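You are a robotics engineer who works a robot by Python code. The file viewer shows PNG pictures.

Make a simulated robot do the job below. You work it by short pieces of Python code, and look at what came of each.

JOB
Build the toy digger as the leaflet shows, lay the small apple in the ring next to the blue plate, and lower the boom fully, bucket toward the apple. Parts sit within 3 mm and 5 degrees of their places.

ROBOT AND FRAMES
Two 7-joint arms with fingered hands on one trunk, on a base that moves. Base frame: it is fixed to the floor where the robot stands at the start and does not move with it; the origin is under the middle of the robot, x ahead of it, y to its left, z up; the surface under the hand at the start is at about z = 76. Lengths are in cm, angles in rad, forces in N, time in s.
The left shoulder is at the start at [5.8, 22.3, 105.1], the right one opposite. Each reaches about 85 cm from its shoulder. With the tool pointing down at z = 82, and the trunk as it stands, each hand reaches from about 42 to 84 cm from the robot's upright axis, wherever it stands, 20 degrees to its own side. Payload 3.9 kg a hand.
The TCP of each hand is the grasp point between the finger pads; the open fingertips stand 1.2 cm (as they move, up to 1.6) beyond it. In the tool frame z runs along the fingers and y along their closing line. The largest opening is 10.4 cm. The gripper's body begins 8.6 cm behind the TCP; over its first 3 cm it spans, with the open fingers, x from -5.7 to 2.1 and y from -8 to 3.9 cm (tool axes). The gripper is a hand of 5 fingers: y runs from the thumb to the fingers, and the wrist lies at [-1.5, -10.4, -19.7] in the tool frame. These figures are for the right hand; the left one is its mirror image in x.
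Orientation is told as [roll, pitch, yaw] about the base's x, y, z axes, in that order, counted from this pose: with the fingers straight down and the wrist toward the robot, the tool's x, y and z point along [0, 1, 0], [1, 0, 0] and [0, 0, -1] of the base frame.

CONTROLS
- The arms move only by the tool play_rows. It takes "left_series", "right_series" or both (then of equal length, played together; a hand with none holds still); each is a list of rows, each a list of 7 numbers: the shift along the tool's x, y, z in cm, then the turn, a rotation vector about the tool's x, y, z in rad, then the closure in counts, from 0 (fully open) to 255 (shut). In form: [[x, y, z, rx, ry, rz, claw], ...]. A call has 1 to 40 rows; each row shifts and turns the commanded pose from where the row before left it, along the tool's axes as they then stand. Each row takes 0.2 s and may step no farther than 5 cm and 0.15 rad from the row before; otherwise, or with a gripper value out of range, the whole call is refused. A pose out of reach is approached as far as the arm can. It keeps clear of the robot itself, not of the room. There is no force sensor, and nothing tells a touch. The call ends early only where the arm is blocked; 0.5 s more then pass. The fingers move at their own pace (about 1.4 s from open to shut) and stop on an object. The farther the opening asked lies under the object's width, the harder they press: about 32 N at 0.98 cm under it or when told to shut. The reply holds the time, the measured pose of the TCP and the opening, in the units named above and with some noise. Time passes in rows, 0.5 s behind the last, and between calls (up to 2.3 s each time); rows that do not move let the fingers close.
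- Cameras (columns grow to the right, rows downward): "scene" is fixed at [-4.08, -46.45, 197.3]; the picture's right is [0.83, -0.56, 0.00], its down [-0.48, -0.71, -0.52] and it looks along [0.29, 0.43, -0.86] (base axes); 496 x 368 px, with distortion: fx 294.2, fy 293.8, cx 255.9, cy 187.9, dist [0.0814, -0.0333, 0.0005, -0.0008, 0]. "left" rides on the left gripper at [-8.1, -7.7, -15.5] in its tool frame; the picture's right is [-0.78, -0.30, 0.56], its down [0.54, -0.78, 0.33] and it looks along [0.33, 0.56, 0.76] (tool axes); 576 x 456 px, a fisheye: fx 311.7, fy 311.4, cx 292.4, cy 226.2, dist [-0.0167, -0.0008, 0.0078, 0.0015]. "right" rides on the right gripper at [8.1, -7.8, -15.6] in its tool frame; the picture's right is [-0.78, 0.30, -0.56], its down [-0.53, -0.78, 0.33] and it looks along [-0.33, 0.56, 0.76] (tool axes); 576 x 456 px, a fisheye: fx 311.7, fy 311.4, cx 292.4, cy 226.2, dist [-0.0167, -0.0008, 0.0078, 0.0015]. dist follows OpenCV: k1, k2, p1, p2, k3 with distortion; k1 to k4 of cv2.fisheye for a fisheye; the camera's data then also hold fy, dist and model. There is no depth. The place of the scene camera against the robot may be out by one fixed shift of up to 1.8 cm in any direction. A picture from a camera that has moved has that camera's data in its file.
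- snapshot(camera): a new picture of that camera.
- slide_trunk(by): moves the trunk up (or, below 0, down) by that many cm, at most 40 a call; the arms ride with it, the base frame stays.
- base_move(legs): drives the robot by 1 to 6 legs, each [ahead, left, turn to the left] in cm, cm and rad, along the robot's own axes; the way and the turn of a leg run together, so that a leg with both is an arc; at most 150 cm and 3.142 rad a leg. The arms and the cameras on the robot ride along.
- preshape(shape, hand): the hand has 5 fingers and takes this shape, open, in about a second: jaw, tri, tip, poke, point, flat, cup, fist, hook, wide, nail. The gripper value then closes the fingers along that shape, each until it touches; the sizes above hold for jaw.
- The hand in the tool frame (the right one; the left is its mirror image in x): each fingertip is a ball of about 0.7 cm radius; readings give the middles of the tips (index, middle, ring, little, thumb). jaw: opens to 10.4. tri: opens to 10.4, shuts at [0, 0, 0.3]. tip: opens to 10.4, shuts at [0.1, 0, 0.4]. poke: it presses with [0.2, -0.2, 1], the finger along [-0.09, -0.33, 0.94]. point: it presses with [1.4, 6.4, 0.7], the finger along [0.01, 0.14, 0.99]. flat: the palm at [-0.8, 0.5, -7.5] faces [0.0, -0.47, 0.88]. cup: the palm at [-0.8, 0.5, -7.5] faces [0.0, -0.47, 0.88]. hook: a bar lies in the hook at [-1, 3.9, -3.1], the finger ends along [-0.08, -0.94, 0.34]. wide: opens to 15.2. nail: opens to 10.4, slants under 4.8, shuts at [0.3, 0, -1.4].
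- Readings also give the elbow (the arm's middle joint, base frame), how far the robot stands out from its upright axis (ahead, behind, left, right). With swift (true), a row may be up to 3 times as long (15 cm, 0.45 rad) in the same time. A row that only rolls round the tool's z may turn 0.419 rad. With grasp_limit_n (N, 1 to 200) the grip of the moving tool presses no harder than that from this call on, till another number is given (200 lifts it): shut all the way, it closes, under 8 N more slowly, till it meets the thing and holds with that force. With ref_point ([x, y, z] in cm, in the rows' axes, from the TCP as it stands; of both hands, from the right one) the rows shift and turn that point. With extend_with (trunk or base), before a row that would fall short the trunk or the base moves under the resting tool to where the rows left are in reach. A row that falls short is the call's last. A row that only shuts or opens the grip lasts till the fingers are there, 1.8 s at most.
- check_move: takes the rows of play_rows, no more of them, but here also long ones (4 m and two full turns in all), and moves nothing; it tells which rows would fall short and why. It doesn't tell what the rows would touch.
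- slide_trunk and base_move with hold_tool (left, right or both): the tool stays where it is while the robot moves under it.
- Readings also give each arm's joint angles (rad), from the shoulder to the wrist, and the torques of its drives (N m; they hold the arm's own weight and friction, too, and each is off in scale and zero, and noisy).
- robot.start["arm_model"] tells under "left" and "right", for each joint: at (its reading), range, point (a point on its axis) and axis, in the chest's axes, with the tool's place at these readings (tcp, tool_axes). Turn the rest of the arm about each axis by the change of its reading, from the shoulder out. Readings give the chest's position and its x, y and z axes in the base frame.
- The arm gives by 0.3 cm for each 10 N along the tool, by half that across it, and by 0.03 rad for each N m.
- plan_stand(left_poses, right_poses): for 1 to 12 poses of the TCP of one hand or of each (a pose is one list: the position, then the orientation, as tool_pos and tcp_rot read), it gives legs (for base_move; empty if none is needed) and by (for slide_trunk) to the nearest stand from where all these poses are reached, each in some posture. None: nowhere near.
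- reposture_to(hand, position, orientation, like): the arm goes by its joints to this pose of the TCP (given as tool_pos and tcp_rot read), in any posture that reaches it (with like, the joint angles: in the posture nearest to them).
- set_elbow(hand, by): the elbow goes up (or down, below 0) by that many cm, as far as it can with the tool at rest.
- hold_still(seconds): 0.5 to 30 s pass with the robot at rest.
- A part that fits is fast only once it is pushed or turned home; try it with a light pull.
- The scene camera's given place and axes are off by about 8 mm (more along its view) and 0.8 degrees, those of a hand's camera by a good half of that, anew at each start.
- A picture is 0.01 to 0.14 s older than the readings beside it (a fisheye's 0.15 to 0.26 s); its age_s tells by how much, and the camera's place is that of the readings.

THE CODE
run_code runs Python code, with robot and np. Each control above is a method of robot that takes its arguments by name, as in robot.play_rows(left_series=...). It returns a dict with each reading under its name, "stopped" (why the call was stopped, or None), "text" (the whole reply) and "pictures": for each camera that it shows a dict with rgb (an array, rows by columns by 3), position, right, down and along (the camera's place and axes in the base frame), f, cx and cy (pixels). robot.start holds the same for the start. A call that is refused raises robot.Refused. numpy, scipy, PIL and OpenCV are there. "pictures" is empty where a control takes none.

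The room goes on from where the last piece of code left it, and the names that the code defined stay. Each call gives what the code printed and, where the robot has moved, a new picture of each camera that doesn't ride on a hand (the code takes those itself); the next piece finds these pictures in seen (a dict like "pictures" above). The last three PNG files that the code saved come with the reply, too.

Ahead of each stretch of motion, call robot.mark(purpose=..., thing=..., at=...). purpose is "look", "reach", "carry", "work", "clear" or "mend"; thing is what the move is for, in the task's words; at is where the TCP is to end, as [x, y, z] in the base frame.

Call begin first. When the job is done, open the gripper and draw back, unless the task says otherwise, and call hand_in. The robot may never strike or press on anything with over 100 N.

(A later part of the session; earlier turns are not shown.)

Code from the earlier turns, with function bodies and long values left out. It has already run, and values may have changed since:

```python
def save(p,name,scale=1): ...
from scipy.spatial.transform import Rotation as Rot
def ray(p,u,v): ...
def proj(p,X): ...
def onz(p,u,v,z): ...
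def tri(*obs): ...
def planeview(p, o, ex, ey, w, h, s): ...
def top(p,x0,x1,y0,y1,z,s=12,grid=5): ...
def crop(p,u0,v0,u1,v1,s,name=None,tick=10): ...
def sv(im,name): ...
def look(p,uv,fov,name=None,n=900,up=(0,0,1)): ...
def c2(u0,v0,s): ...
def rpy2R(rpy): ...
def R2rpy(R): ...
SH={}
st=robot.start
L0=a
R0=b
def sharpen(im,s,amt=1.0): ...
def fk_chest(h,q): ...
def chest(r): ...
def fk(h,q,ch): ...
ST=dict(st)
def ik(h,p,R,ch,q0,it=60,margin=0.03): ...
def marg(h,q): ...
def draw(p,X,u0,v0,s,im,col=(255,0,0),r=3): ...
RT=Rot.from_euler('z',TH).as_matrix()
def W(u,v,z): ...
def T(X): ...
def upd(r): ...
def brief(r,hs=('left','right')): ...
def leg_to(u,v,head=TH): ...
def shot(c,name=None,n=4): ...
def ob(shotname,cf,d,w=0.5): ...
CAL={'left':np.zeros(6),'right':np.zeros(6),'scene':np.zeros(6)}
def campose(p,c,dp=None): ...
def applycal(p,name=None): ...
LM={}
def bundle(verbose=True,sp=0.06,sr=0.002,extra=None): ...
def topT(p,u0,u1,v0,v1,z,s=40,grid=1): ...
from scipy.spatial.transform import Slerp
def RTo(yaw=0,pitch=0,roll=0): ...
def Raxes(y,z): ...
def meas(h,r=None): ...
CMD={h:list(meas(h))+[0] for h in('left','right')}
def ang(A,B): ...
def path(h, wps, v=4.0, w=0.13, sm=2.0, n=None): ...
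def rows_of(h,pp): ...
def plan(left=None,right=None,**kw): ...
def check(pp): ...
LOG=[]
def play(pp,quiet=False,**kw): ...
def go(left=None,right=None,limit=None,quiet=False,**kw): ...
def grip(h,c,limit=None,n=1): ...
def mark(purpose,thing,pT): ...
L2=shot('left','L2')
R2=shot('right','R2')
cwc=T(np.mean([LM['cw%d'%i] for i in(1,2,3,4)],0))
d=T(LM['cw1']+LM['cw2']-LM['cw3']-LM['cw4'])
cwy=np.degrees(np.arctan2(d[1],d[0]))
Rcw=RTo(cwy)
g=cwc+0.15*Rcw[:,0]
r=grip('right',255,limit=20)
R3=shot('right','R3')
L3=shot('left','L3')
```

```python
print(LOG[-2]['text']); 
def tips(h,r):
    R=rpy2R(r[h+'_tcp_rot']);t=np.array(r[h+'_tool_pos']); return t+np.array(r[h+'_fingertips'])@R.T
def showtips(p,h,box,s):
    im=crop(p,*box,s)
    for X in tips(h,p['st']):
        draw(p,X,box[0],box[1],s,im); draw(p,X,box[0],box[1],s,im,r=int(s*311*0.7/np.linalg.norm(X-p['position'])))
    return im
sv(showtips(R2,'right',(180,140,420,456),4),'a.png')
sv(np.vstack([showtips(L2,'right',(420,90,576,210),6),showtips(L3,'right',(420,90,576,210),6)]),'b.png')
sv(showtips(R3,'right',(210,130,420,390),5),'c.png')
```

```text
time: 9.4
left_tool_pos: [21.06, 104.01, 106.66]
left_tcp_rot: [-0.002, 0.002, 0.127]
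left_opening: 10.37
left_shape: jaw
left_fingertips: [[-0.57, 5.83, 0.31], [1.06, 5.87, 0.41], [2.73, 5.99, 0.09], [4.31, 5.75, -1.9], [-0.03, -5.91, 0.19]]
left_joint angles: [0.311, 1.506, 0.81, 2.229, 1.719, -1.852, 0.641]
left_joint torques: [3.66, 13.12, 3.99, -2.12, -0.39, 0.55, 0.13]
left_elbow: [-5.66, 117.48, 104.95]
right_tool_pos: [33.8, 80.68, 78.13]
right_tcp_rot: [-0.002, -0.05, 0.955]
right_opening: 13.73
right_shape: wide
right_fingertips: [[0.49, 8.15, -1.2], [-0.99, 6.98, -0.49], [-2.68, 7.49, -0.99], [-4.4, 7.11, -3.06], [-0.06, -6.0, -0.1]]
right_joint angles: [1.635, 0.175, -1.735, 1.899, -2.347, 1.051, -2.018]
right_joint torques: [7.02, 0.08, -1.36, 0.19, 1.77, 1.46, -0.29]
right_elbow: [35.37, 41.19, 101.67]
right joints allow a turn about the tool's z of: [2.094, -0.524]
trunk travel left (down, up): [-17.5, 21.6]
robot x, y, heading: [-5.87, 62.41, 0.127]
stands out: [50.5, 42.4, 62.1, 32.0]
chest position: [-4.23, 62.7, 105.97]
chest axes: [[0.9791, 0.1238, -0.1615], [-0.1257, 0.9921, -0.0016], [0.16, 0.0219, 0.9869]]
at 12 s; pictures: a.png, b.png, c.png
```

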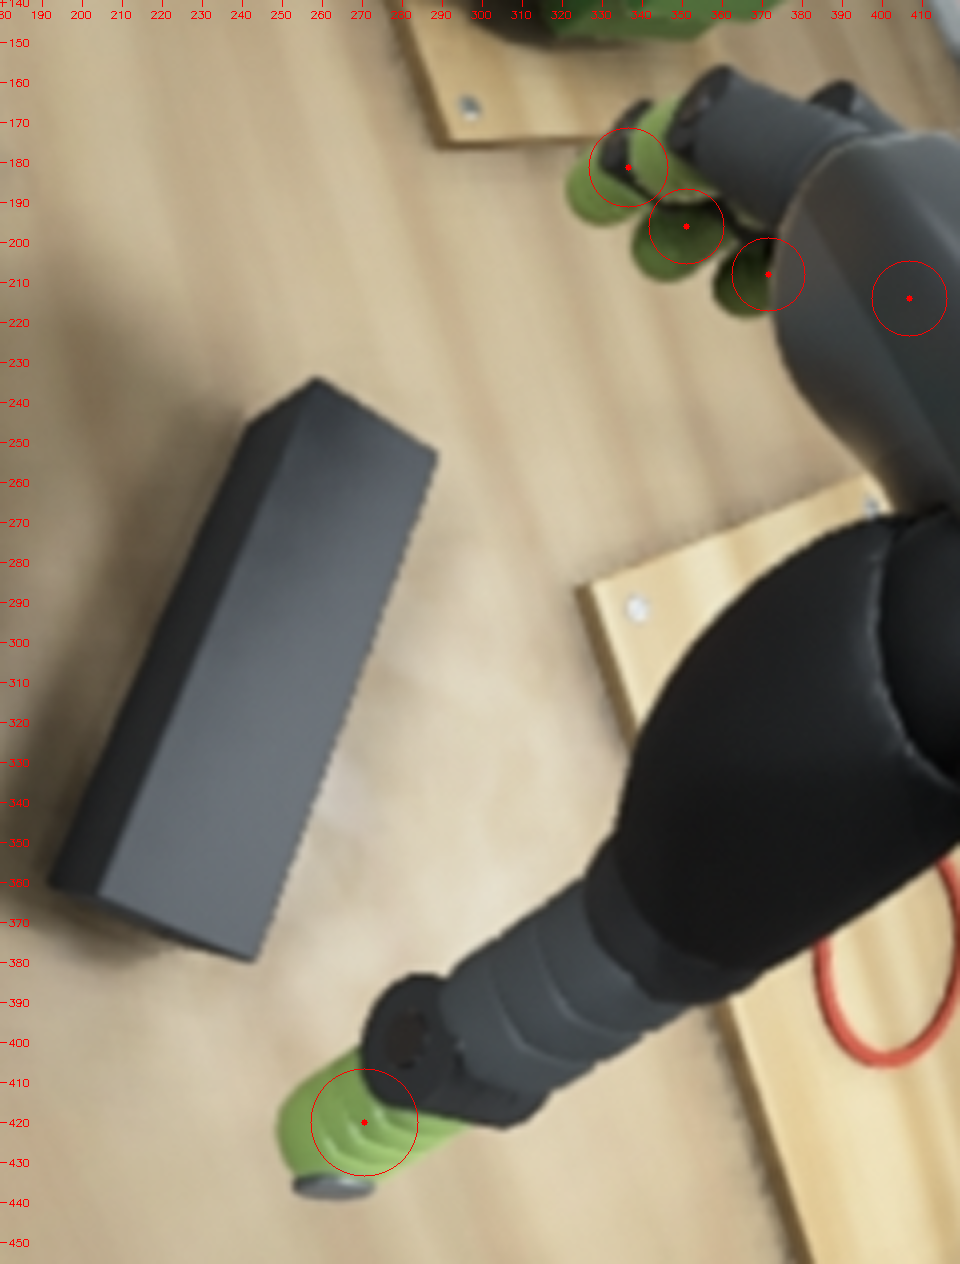

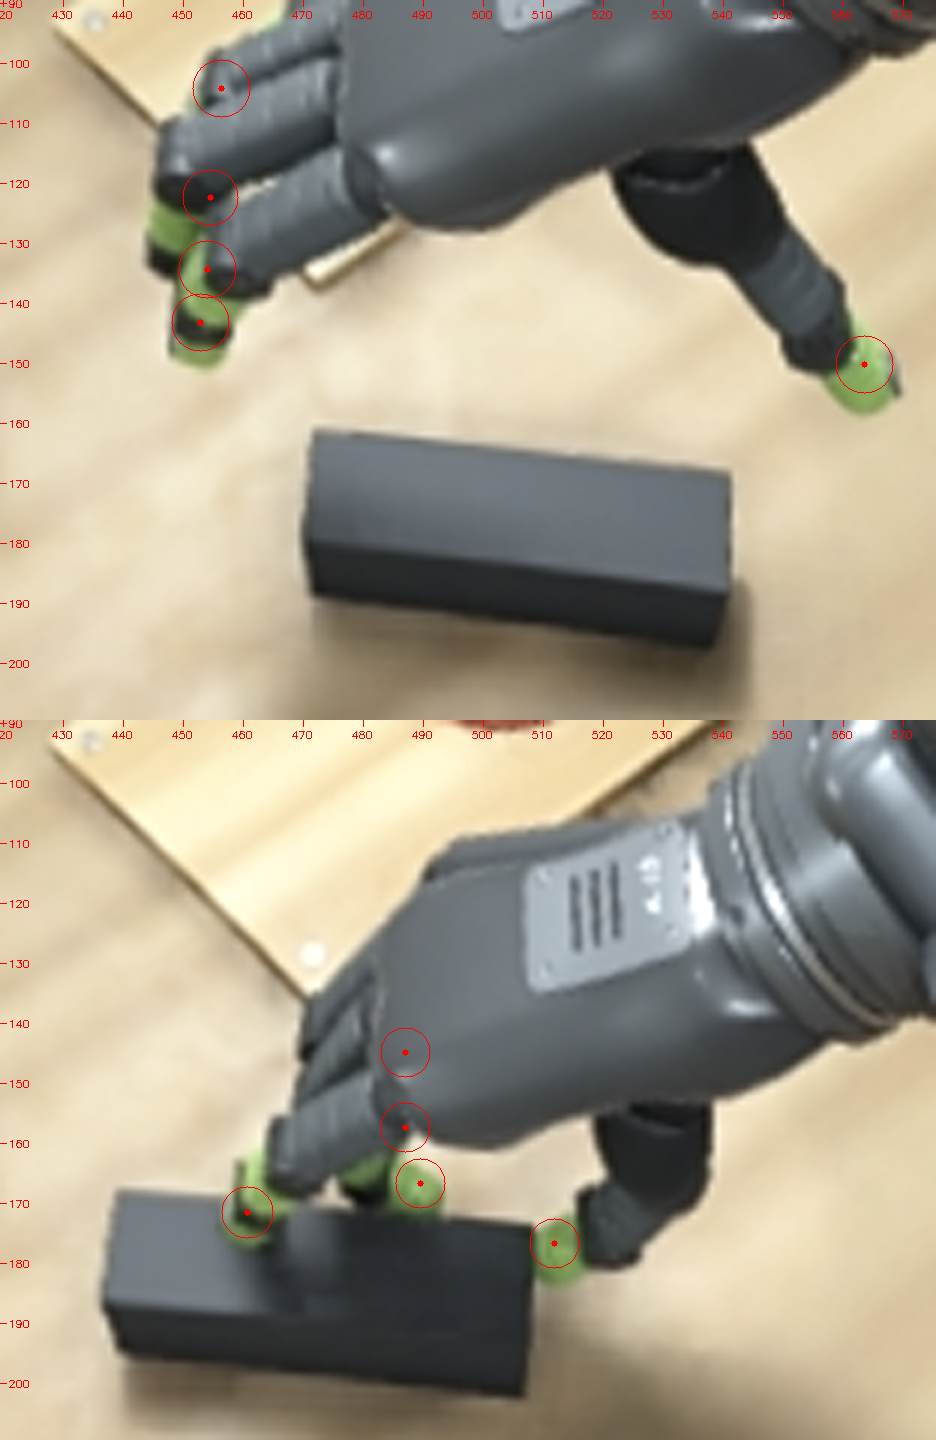

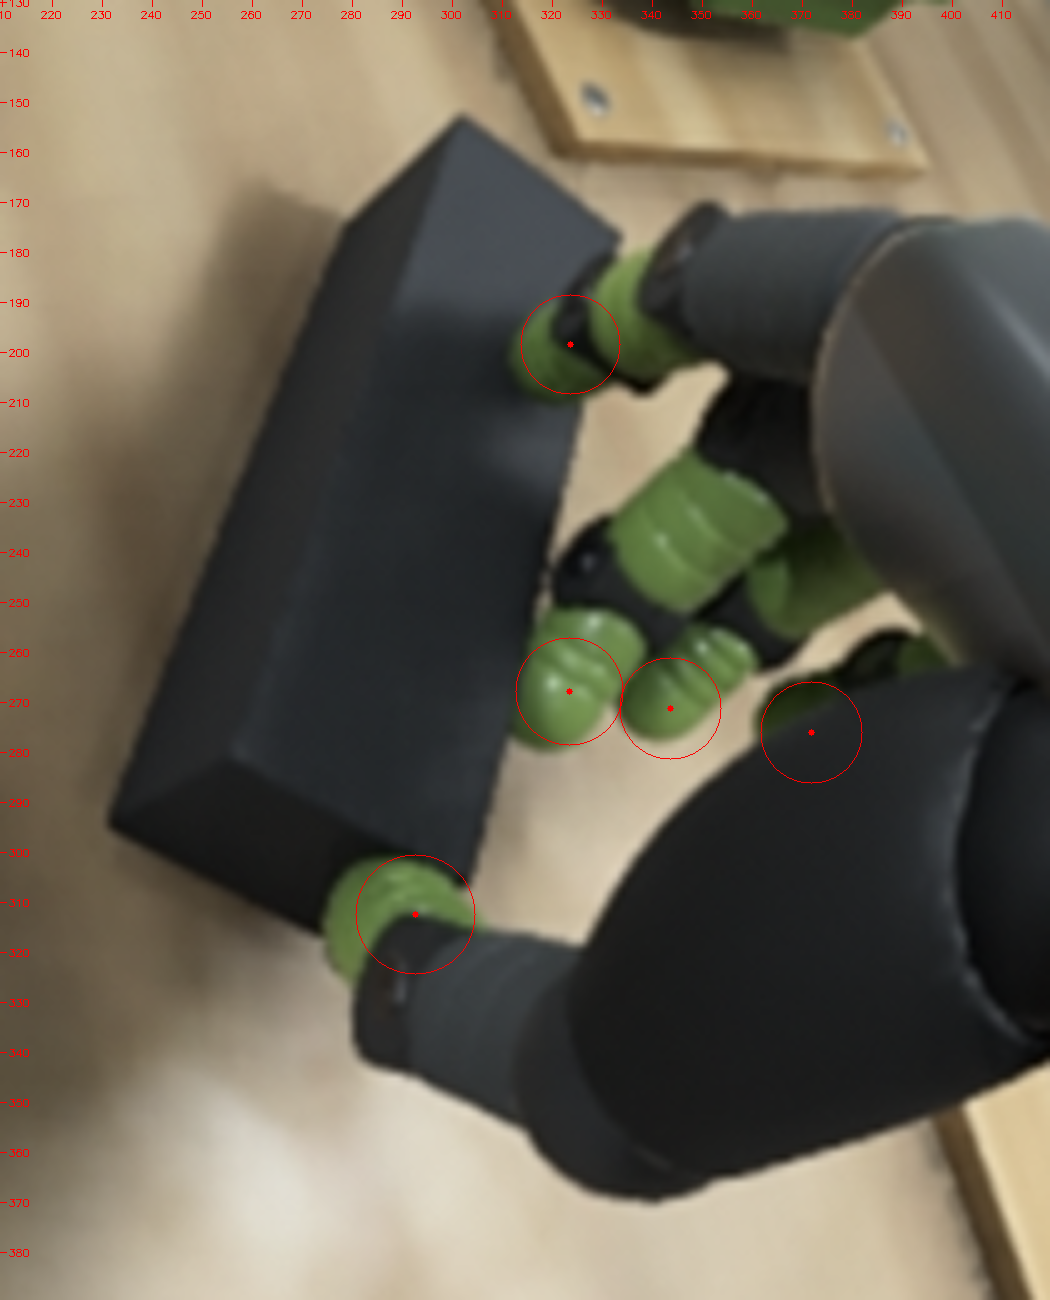

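```python
def wrench(h,r,tau0):
    p,R,pts_,axs=fk(h,r[h+'_joint angles'],chest(r))
    J=np.vstack([np.cross(axs,(p-pts_)/100).T,axs.T])
    d=np.array(r[h+'_joint torques'])-tau0; wt=1/np.array([.5,.5,.4,.3,.1,.1,.05])
    w=-np.linalg.lstsq(J.T*wt[:,None],d*wt,rcond=None)[0]
    return R.T@w[:3],R.T@w[3:]
# crude gravity model: point masses on links
def gravrows(h,r):
    p,R,pts_,axs=fk(h,r[h+'_joint angles'],chest(r))
    cs=[(3,(pts_[1]+pts_[3])/2),(3,pts_[3]),(5,pts_[5]),(7,(p+pts_[5])/2),(7,p+R@np.array([8 if h=='right' else -8,-8,-15.]))]
    A=np.zeros((7,len(cs)))
    for j,(n,c) in enumerate(cs):
        for i in range(n): A[i,j]=np.cross(axs[i],(c-pts_[i])/100)[2]*9.81
    return A
FREE=[st,SH['R1']['st'],LOG[0]]
A=np.vstack([gravrows(h,r) for r in FREE for h in('left','right')]);b_=np.concatenate([r[h+'_joint torques'] for r in FREE for h in('left','right')])
GM=np.linalg.lstsq(A,b_,rcond=None)[0];print(GM,(A@GM-b_).reshape(-1,7).round(2))
for r in LOG:
    F,M=wrench('right',r,gravrows('right',r)@GM); print(F.round(1),M.round(2),(100*np.cross(F,M)/(F@F)).round(1))
R3=shot('right','R3');L3=shot('left','L3')
print(tips('right',ST)@RT)
r3=c2(210,130,5);l3=c2(420,60,7)
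for k,a_,b2 in(('1',(624,236),(137,759)),('2',(462,112),(119,887)),('2b',(344,229),(140,945)),('3b',(107,824),(612,1000))):
    X,e=tri((R3,*r3(*a_)),(L3,*l3(*b2)));print(k,T(X),e)
```

```text
[-1699.44137073   852.61299389     0.44052621     1.51687012    -0.25758777] [[-0.03 -0.49 -0.14 -0.06 -0.02  0.04 -0.18]
 [ 0.51  0.29  0.27  0.27  0.1   0.01  0.  ]
 [-0.2   0.29 -0.41  0.43  0.09  0.13 -0.16]
 [-0.29  1.08 -0.01  0.59  0.2   0.02 -0.02]
 [ 0.13 -0.3   0.05 -0.12 -0.02  0.02 -0.18]
 [ 0.37  0.37 -0.18  0.09 -0.07  0.    0.01]]
[-0.7 -1.2  0. ] [-0.32  0.1  -0.01] [  0.5  -1.  -22.7]
[ -0.9   1.3 -17.1] [-1.37  0.24 -0.1 ] [1.4 7.9 0.5]
[ -1.5   6.2 -28.2] [-2.51  0.37  0.07] [1.3 8.5 1.8]
[[47.57041458 81.59316959 79.70600116]
 [45.84525982 77.07774012 78.90898312]
 [47.2736668  76.43452705 79.14569063]
 [48.43721368 75.41650114 80.31495617]
 [42.43529699 75.12371377 78.69842546]]
1 [50.73598521 83.84027931 78.93033137] [array([-1. , -0.3]), array([ 0. , -0.5])]
2 [48.22069784 86.03157565 78.97813494] [array([-0.7, -0.2]), array([-0. , -0.3])]
2b [48.38153505 86.00263514 75.48438679] [array([0.1, 0. ]), array([0., 0.])]
3b [40.58844207 77.43833171 75.7412118 ] [array([-0.7, -0.1]), array([-0. , -0.3])]
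at 12 s; pictures: none, as the robot has not moved
```

```python
def path(h,wps,v=4.0,w=0.13,sm=2.0,n=None):
    p,R,c=CMD[h]; ts=[0];ps=[p];Rs=[R];cs=[c]
    for x in wps:
        p2=np.array(x.get('p',ps[-1]),float);R2_=x.get('R',Rs[-1]);cc=x.get('c',cs[-1])
        dt=max(np.linalg.norm(p2-ps[-1])/x.get('v',v),ang(Rs[-1],R2_)/x.get('w',w),x.get('t',1e-3))
        ts.append(ts[-1]+dt);ps.append(p2);Rs.append(R2_);cs.append(cc)
    ts=np.array(ts);N=n or max(1,int(np.ceil(ts[-1]+sm-1e-6))); sm=min(sm,N-0.5) ; ts=ts*(N-sm)/ts[-1]
    sl=Slerp(ts,Rot.from_matrix(Rs));ps=np.array(ps);out=[]
    for k in range(1,N+1):
        tt=np.clip(k-np.linspace(0,sm,11),0,ts[-1])
        j=int(np.clip(np.searchsorted(ts,k-sm/2-0.5,side='right'),1,len(ts)-1)) if k<N else len(ts)-1
        out.append((np.array([np.interp(tt,ts,ps[:,i]).mean() for i in range(3)]),sl(tt).mean().as_matrix(),cs[j]))
    return out
cwc=np.array([45.66,80.64,79.0]); Rcw=RTo(47.9); g=cwc+0.15*Rcw[:,0]
mark('mend','counterweight',[g[0],g[1],77.2])
p0=CMD['right'][0]
pp=plan(right=[dict(p=[p0[0],p0[1],81.8],v=1.6),dict(p=[g[0],g[1],82.0],R=Rcw,c=12,t=6)])
print(np.array(rows_of('right',pp['right'])).round(2))
r=play(pp); print(r['right_fingertips'])
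R4=shot('right','R4');L4=shot('left','L4')
sv(showtips(R4,'right',(160,100,420,456),3),'a.png');sv(showtips(L4,'right',(400,90,576,220),6),'b.png')
```

```text
[[  0.    -0.    -0.43  -0.    -0.    -0.   255.  ]
 [  0.    -0.    -1.16   0.     0.     0.   255.  ]
 [  0.     0.    -1.58  -0.    -0.    -0.   255.  ]
 [  0.08   0.26  -1.13  -0.    -0.    -0.   255.  ]
 [  0.21   0.66  -0.43  -0.    -0.    -0.    12.  ]
 [  0.28   0.89  -0.03  -0.    -0.    -0.    12.  ]
 [  0.28   0.89  -0.03  -0.    -0.    -0.    12.  ]
 [  0.28   0.89  -0.03  -0.    -0.    -0.    12.  ]
 [  0.28   0.89  -0.03  -0.    -0.    -0.    12.  ]
 [  0.2    0.65  -0.02  -0.    -0.    -0.    12.  ]
 [  0.08   0.24  -0.01  -0.    -0.    -0.    12.  ]]
t 14.7 stopped None base [-5.86, 62.41, 0.127] chest [-3.99, 62.75, 106.01]
right T [45.51 80.82 82.01] rpyT [-0.1  0.1 47.8] open 14.4 q [1.719, 0.017, -1.665, 1.677, -2.129, 1.072, -2.149] elbT [ 40.  42. 105.]
  err [-0.04  0.08  0.01] [-0.12  0.03 -0.13] tq [14.34, -1.1, 6.88, -0.51, -0.56, -0.33, -0.13]
[[0.58, 7.84, -1.11], [-1.06, 7.9, -0.98], [-2.8, 7.92, -1.29], [-4.6, 7.48, -3.48], [0.03, -8.02, -1.19]]
at 15 s; pictures: scene, a.png, b.png
```

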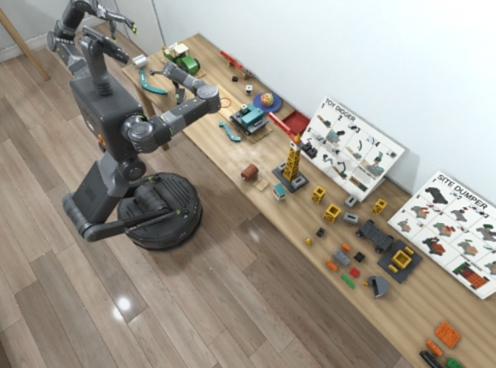

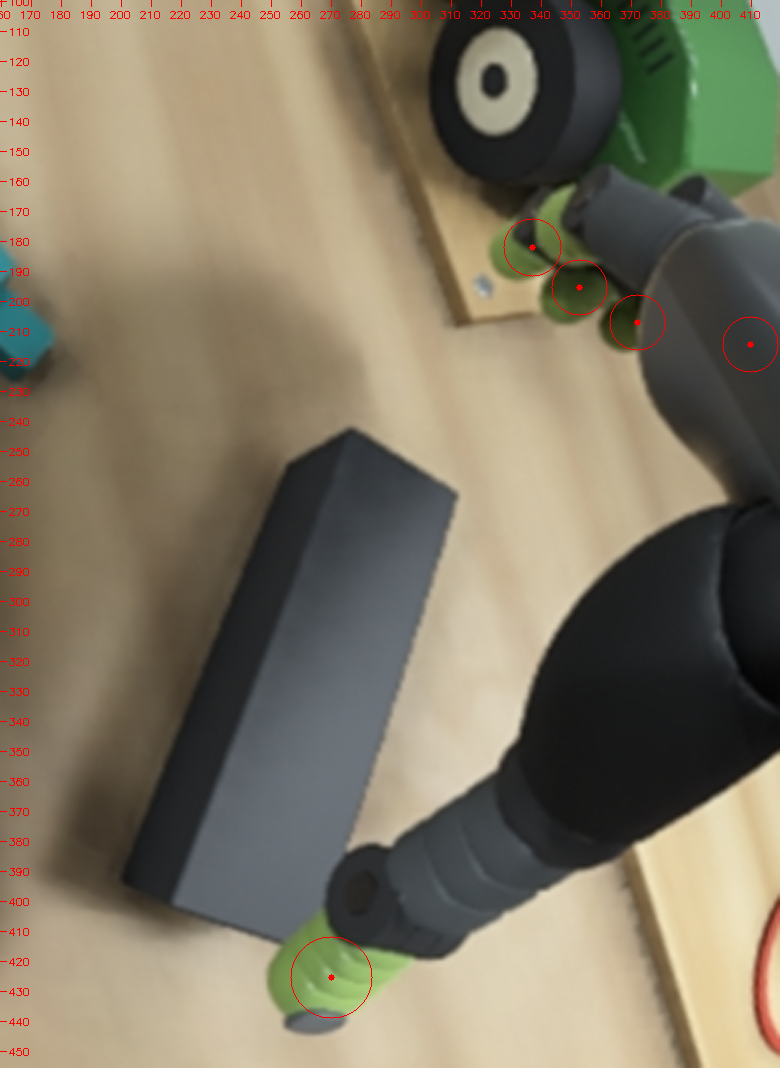

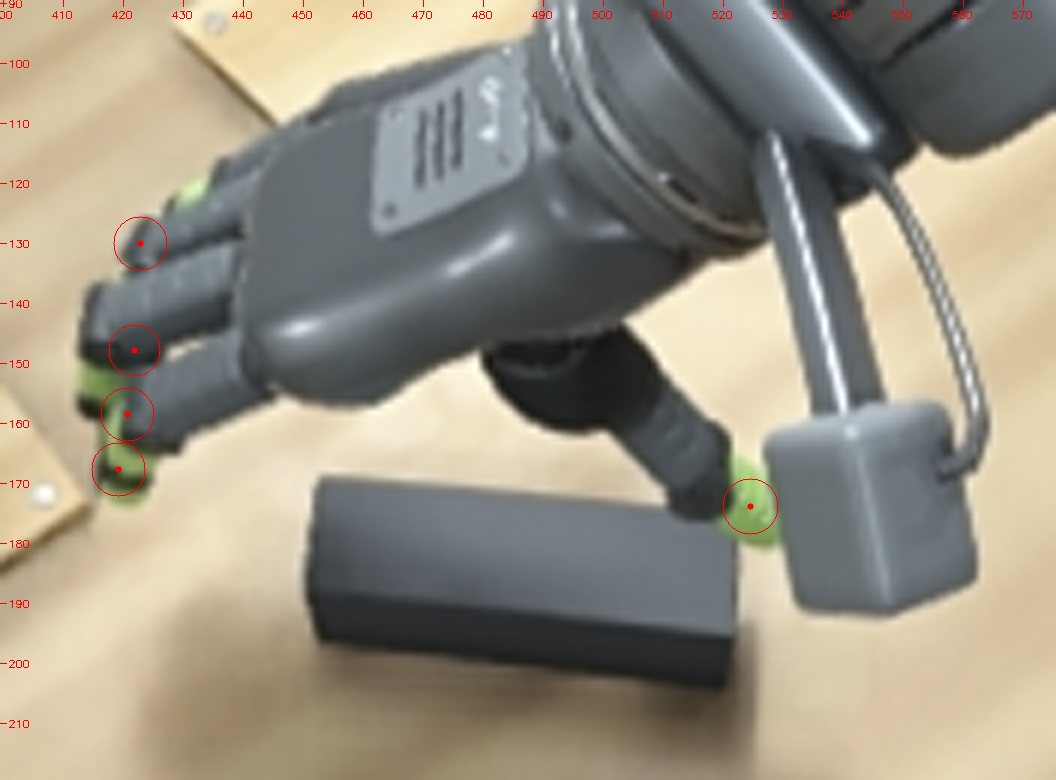

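```python
R4=shot('right','R4');L4=shot('left','L4')
r4=c2(160,100,3);l4=c2(400,90,6);Q={}
for k,a_,b2 in(('1',(459,493),(319,477)),('2',(352,427),(306,583)),('3',(172,902),(737,637)),('2b',(287,465),(317,640)),('3b',(121,881),(725,689))):
    X,e=tri((R4,*r4(*a_)),(L4,*l4(*b2)));Q[k]=T(X);print(k,T(X).round(2),e)
cwc=(Q['1']+Q['3'])/2; d=Q['2']-Q['3']+Q['2b']-Q['3b']; cwy=np.degrees(np.arctan2(d[1],d[0])); print(cwc,cwy)
p,R=meas('right');print(R.T@(cwc-p))
```

```text
1 [48.98 82.27 79.45] [array([0.2, 0.1]), array([-0. ,  0.1])]
2 [46.56 84.34 79.54] [array([1. , 0.2]), array([0. , 0.5])]
3 [38.52 76.57 81.24] [array([-2.1,  1.6]), array([-0.7, -0.6])]
2b [46.72 84.39 75.96] [array([0.5, 0. ]), array([0. , 0.2])]
3b [38.84 76.19 77.04] [array([-1. ,  1.1]), array([-0.5, -0.3])]
[43.75398673 79.41699486 80.3424401 ] 45.104754650293586
[ 0.3602947  -2.21182594  1.67162744]
at 15 s; pictures: none, as the robot has not moved
```

```python
for k,a_,b2,z in(('1',(459,493),(319,477),79.04),('2',(352,427),(306,583),79.04),('3',(172,902),(737,637),79.04),('2b',(287,465),(317,640),75.72),('3b',(121,881),(725,689),75.72)):
    Q[k]=T(onz(R4,*r4(*a_),z));print(k,Q[k].round(2),T(onz(L4,*l4(*b2),z)).round(2))
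cwc=(Q['1']+Q['3'])/2; d=Q['2']-Q['3']+Q['2b']-Q['3b']; cwy=np.degrees(np.arctan2(d[1],d[0])); print(cwc,cwy,np.linalg.norm(d)/2)
p,R=meas('right');print(R.T@(cwc-p))
```

```text
1 [49.31 82.31 79.04] [49.22 82.17 79.04]
2 [46.84 84.47 79.04] [46.88 84.22 79.04]
3 [39.27 75.96 79.04] [39.06 75.72 79.04]
2b [46.83 84.44 75.72] [46.87 84.34 75.72]
3b [39.23 75.91 75.72] [39.13 75.69 75.72]
[44.29338302 79.13479562 79.04      ] 48.34563661350915 11.401612463325927
[-0.2274816 -2.0556928  2.9743463]
at 15 s; pictures: none, as the robot has not moved
```

```python
cwc=np.array([44.27,79.1,79.04]); Rcw=RTo(48.2); g=cwc+0.15*Rcw[:,0]
r=go(right=[dict(p=[g[0],g[1],81.3],R=Rcw,v=1.2),dict(p=[g[0],g[1],77.2],v=1.0)]); print(r['right_fingertips'])
R5=shot('right','R5');L5=shot('left','L5')
sv(showtips(R5,'right',(160,100,420,456),3),'a.png');sv(showtips(L5,'right',(400,90,576,220),6),'b.png')
```

```text
t 16.7 stopped None base [-5.86, 62.41, 0.127] chest [-4.0, 62.73, 106.01]
right T [44.12 79.36 77.3 ] rpyT [-0.1  0.2 48.3] open 14.4 q [1.641, 0.056, -1.74, 1.74, -2.255, 1.037, -2.08] elbT [ 40.  41. 102.]
  err [-0.04  0.16  0.1 ] [-0.21  0.11  0.09] tq [14.05, -1.4, 6.33, 0.36, -0.61, -0.28, -0.11]
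[[0.58, 7.84, -1.11], [-1.06, 7.9, -0.98], [-2.8, 7.92, -1.29], [-4.6, 7.48, -3.48], [0.01, -8.1, -1.16]]
at 17 s; pictures: scene, a.png, b.png
```

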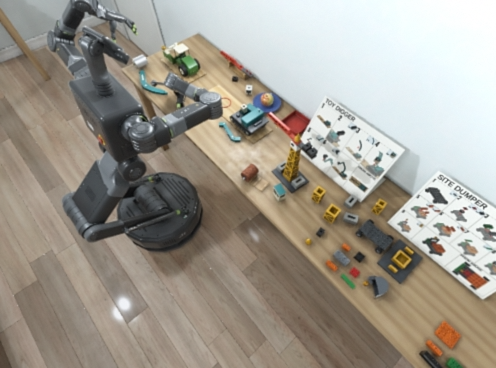

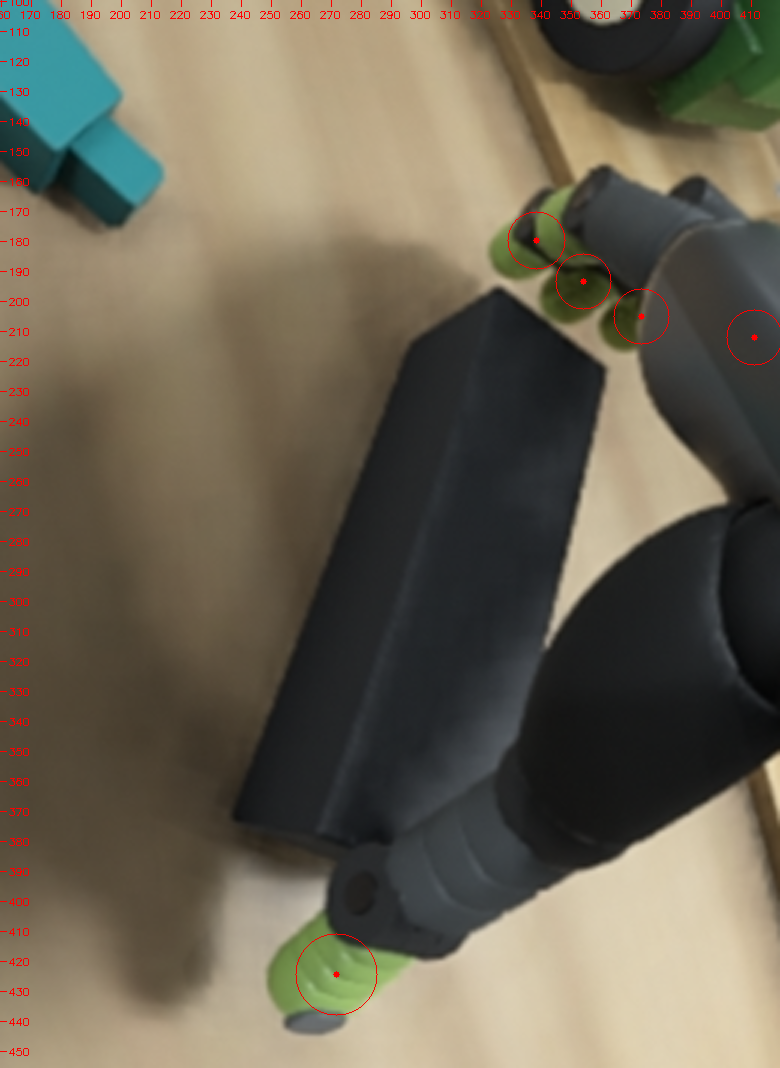

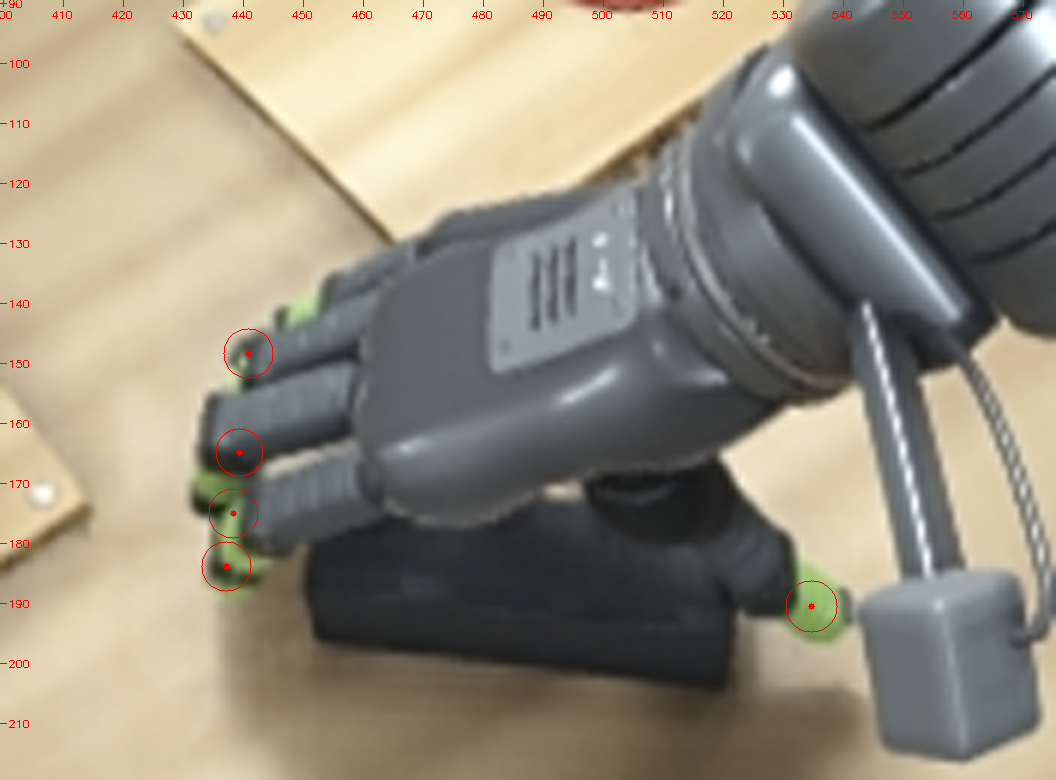

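```python
r=grip('right',80,limit=22); print(r['right_fingertips']); print(wrench('right',r,gravrows('right',r)@GM))
R6=shot('right','R6');L6=shot('left','L6')
sv(showtips(R6,'right',(160,100,420,456),3),'a.png');sv(showtips(L6,'right',(400,90,576,220),6),'b.png')
```

```text
t 17.9 stopped None base [-5.86, 62.41, 0.127] chest [-4.0, 62.75, 106.01]
right T [44.24 79.33 77.29] rpyT [-0.1  0.2 48.2] open 12.45 q [1.641, 0.054, -1.738, 1.74, -2.253, 1.038, -2.08] elbT [ 40.  41. 102.]
  err [0.08 0.13 0.09] [-0.21  0.11 -0.02] tq [13.5, -1.25, 5.62, 0.62, -0.45, -0.05, -0.09]
[[0.63, 6.71, -0.26], [-1.07, 6.52, -0.05], [-2.8, 6.32, -0.08], [-4.22, 5.66, -1.89], [0.07, -7.2, -0.61]]
(array([-2.08035202, -0.87238198, -3.17612334]), array([-0.12081092,  0.42933507, -0.24028368]))
at 18 s; pictures: scene, a.png, b.png
```

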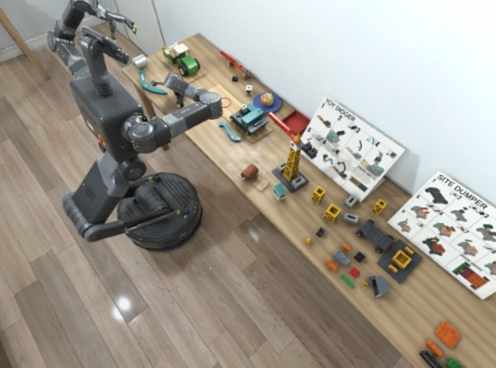

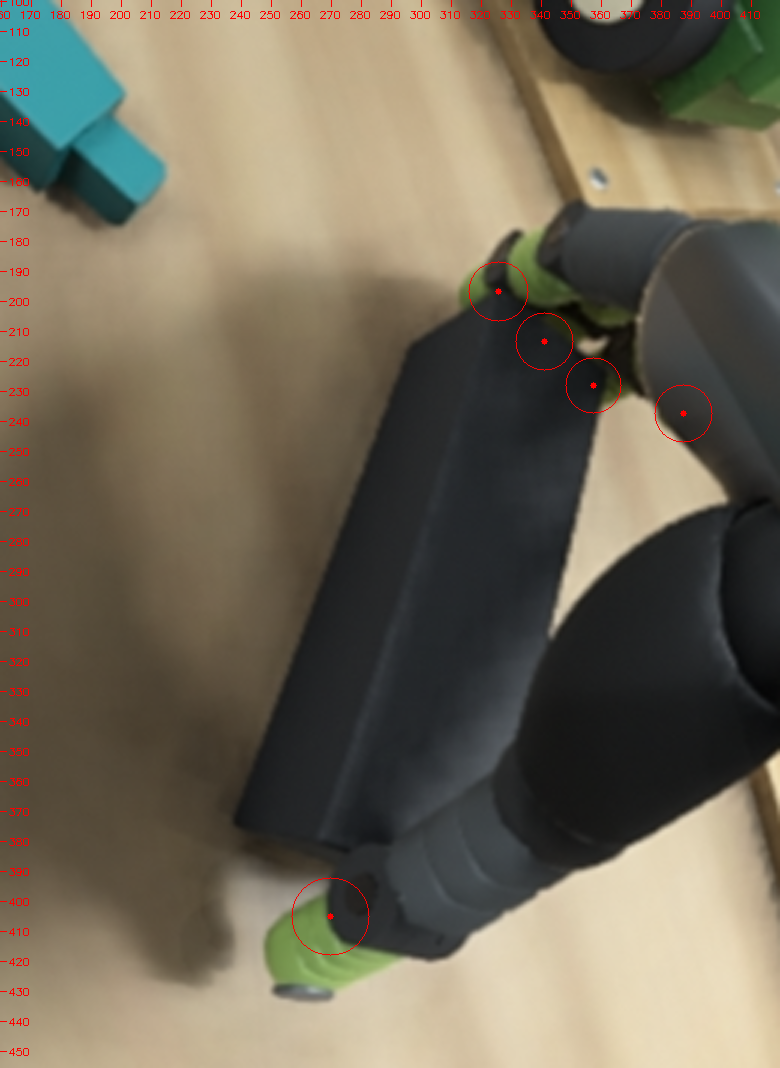

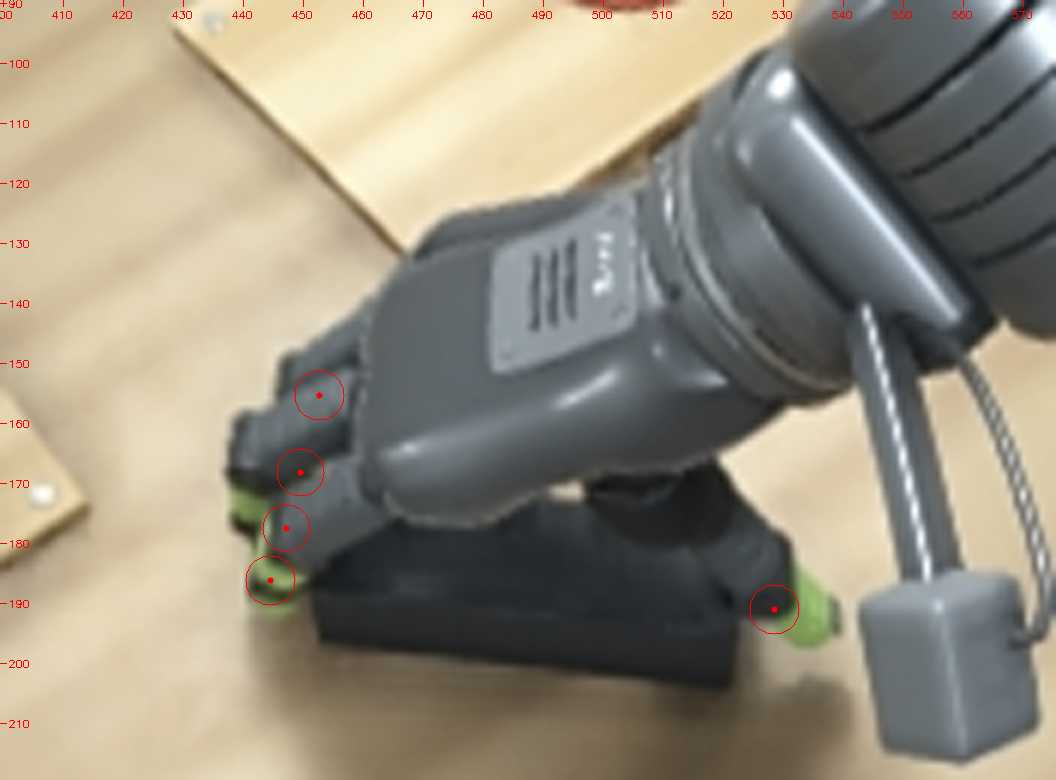

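```python
R6=shot('right','R6');L6=shot('left','L6')
def gam(im,g=0.55): return (255*(im/255.)**g).astype(np.uint8)
sv(gam(showtips(R6,'right',(220,160,400,456),4)),'a.png');sv(gam(showtips(L6,'right',(425,140,550,215),10)),'b.png')
sv(gam(showtips(R3,'right',(220,160,400,456),4)),'c.png')
```

```text
at 18 s; pictures: a.png, b.png, c.png
```

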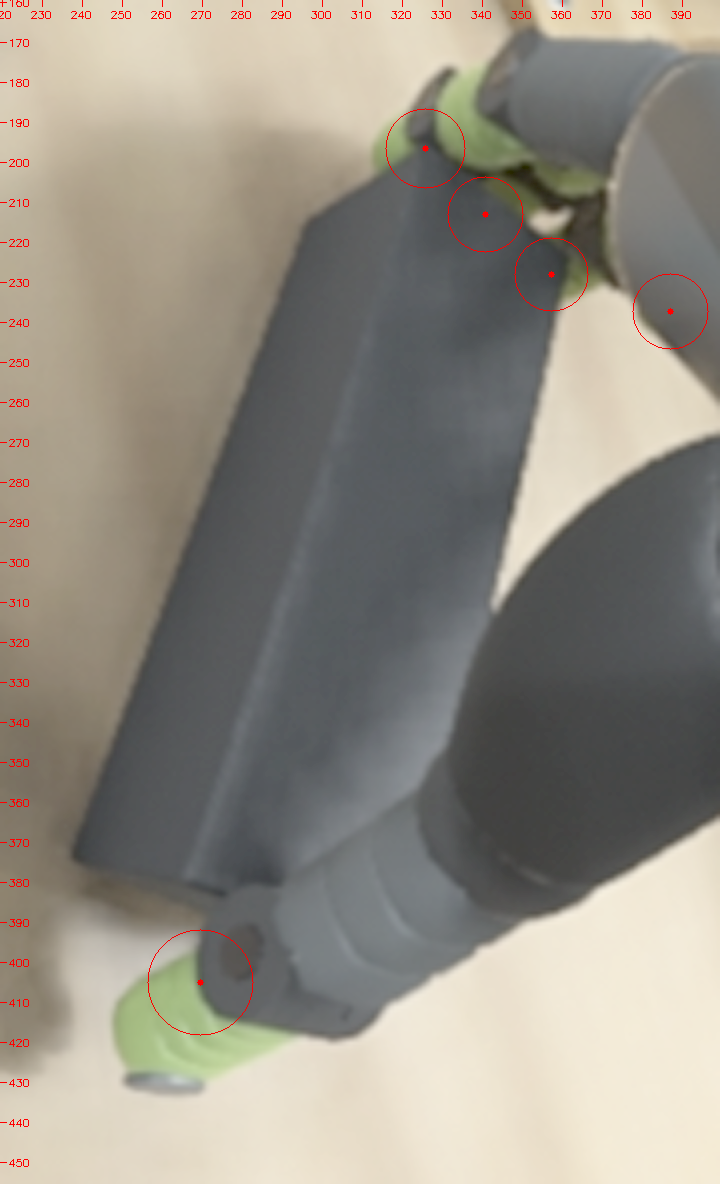

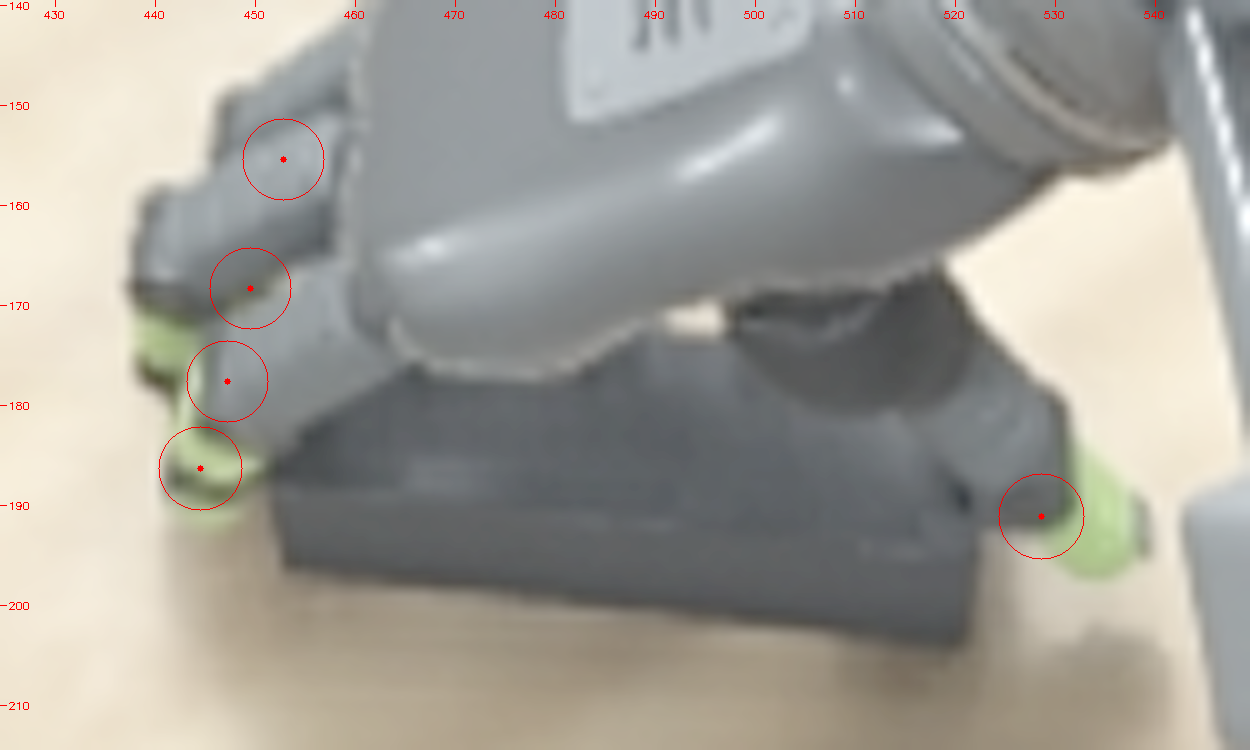

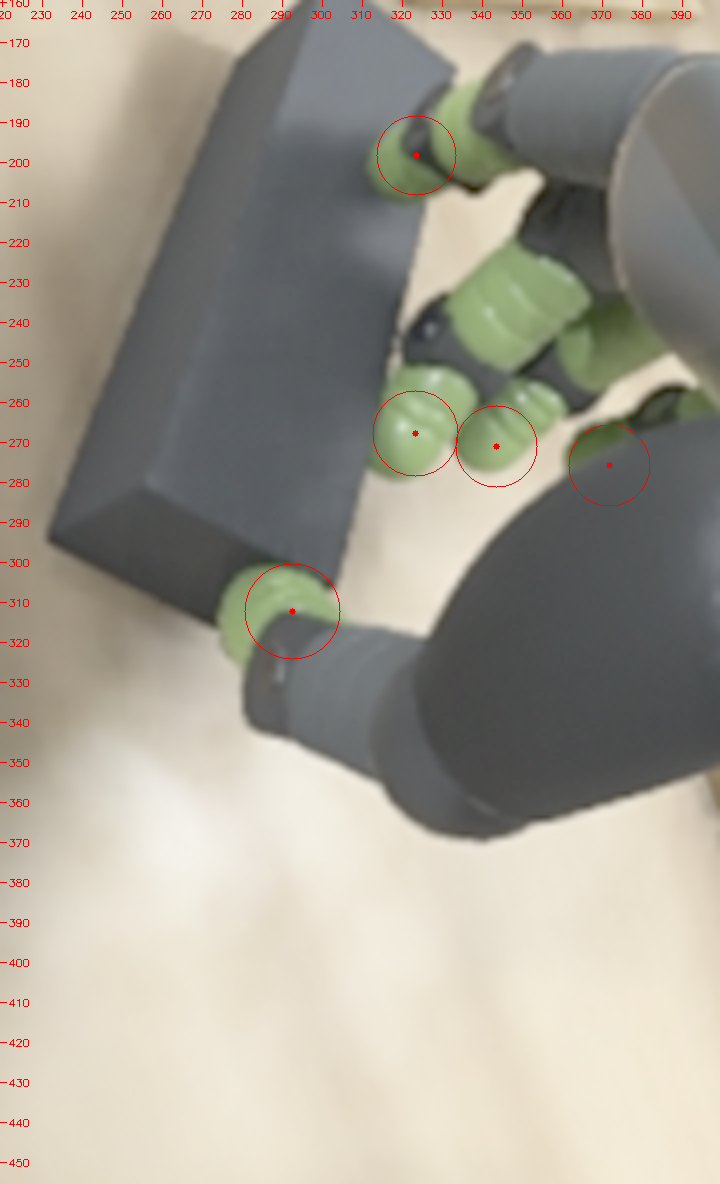

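```python
def toolcam(p):
    h=p['cam'];r=p['st'];R=rpy2R(r[h+'_tcp_rot']);t=np.array(r[h+'_tool_pos'])
    q=dict(p); sx=1 if h=='right' else -1
    M=np.array([[-0.7770,sx*0.2955,-sx*0.5557],[-sx*0.5338,-0.7772,0.3331],[-sx*0.3334,0.5555,0.7617]]).T
    q['raw']={'position':np.array([sx*8.08,-7.77,-15.53]),'right':M[:,0],'down':M[:,1],'along':M[:,2]}
    q.update(campose(q,CAL[h])); return q
for h in('left','right'):
    print(h,np.mean([rpy2R(p['st'][h+'_tcp_rot']).T@(p['raw']['position']-p['st'][h+'_tool_pos']) for p in SH.values() if p['cam']==h],0))
def onplane(p,uv,n,d):
    r=ray(p,*uv);n=np.array(n,float);return p['position']+r*(d-p['position']@n)/(r@n)
for nm,p,j,t in(('10.4',R0,(273,372),(262,386)),('14.4',R5,(280,397),(262,424)),('now',R6,(280,397),(261,415)),('shut',R3,(289,326),(290,312))):
    q=toolcam(p);print(nm,'joint',onplane(q,j,[1,0,0],0.9).round(2),'tip',onplane(q,t,[1,0,0],0).round(2),p['st']['right_fingertips'][4])
crop(R0,240,330,340,410,8,'a.png');crop(L0,270,320,370,400,8,'b.png')
```

```text
left [ -8.09704113  -7.74898868 -15.51645111]
right [  8.09043439  -7.79958633 -15.45124592]
10.4 joint [ 0.9  -5.51 -1.36] tip [ 0.   -6.19  0.9 ] [0.0, -5.84, 0.15]
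14.4 joint [ 0.9  -6.66 -2.68] tip [ 0.   -8.22 -0.45] [0.01, -8.1, -1.16]
now joint [ 0.9  -6.66 -2.68] tip [ 0.   -7.78 -0.05] [0.07, -7.2, -0.61]
shut joint [ 0.9 -3.  -1.4] tip [ 0.   -1.52  0.61] [0.03, -1.58, 0.07]
at 18 s; pictures: a.png, b.png
```

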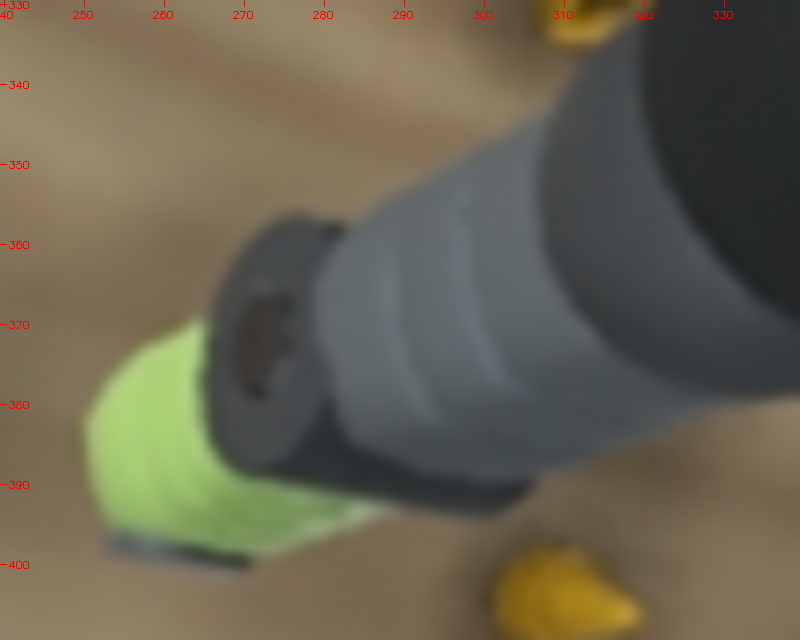

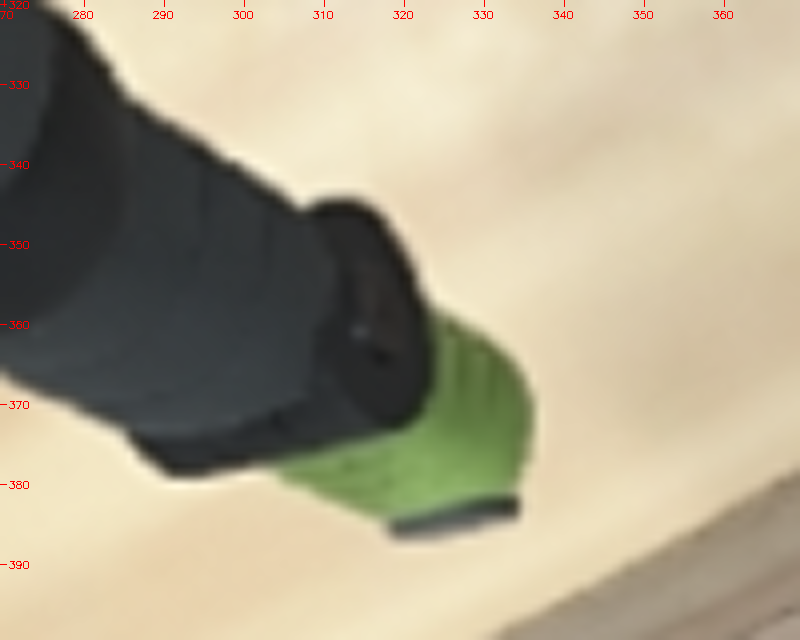

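```python
r=upd(robot.hold_still(seconds=0.6)); brief(r,('right',)); print(r['right_fingertips']); print(wrench('right',r,gravrows('right',r)@GM))
R6=shot('right','R6');L6=shot('left','L6')
sv(gam(showtips(R6,'right',(220,160,400,456),4)),'a.png');sv(gam(showtips(L6,'right',(425,140,550,215),10)),'b.png')
```

```text
t 18.5 stopped None base [-5.86, 62.41, 0.127] chest [-4.0, 62.74, 106.01]
right T [44.19 79.39 77.36] rpyT [-0.1 -0.2 48.3] open 11.9 q [1.641, 0.056, -1.738, 1.742, -2.257, 1.035, -2.08] elbT [ 40.  40. 102.]
[[0.55, 6.7, -0.21], [-1.13, 6.24, 0.19], [-2.83, 6.04, -0.01], [-4.3, 5.68, -1.88], [0.02, -6.98, -0.43]]
(array([-1.27931263,  0.2291902 , -4.10510952]), array([-0.22331706,  0.16769365, -0.04114588]))
at 18 s; pictures: scene, a.png, b.png
```

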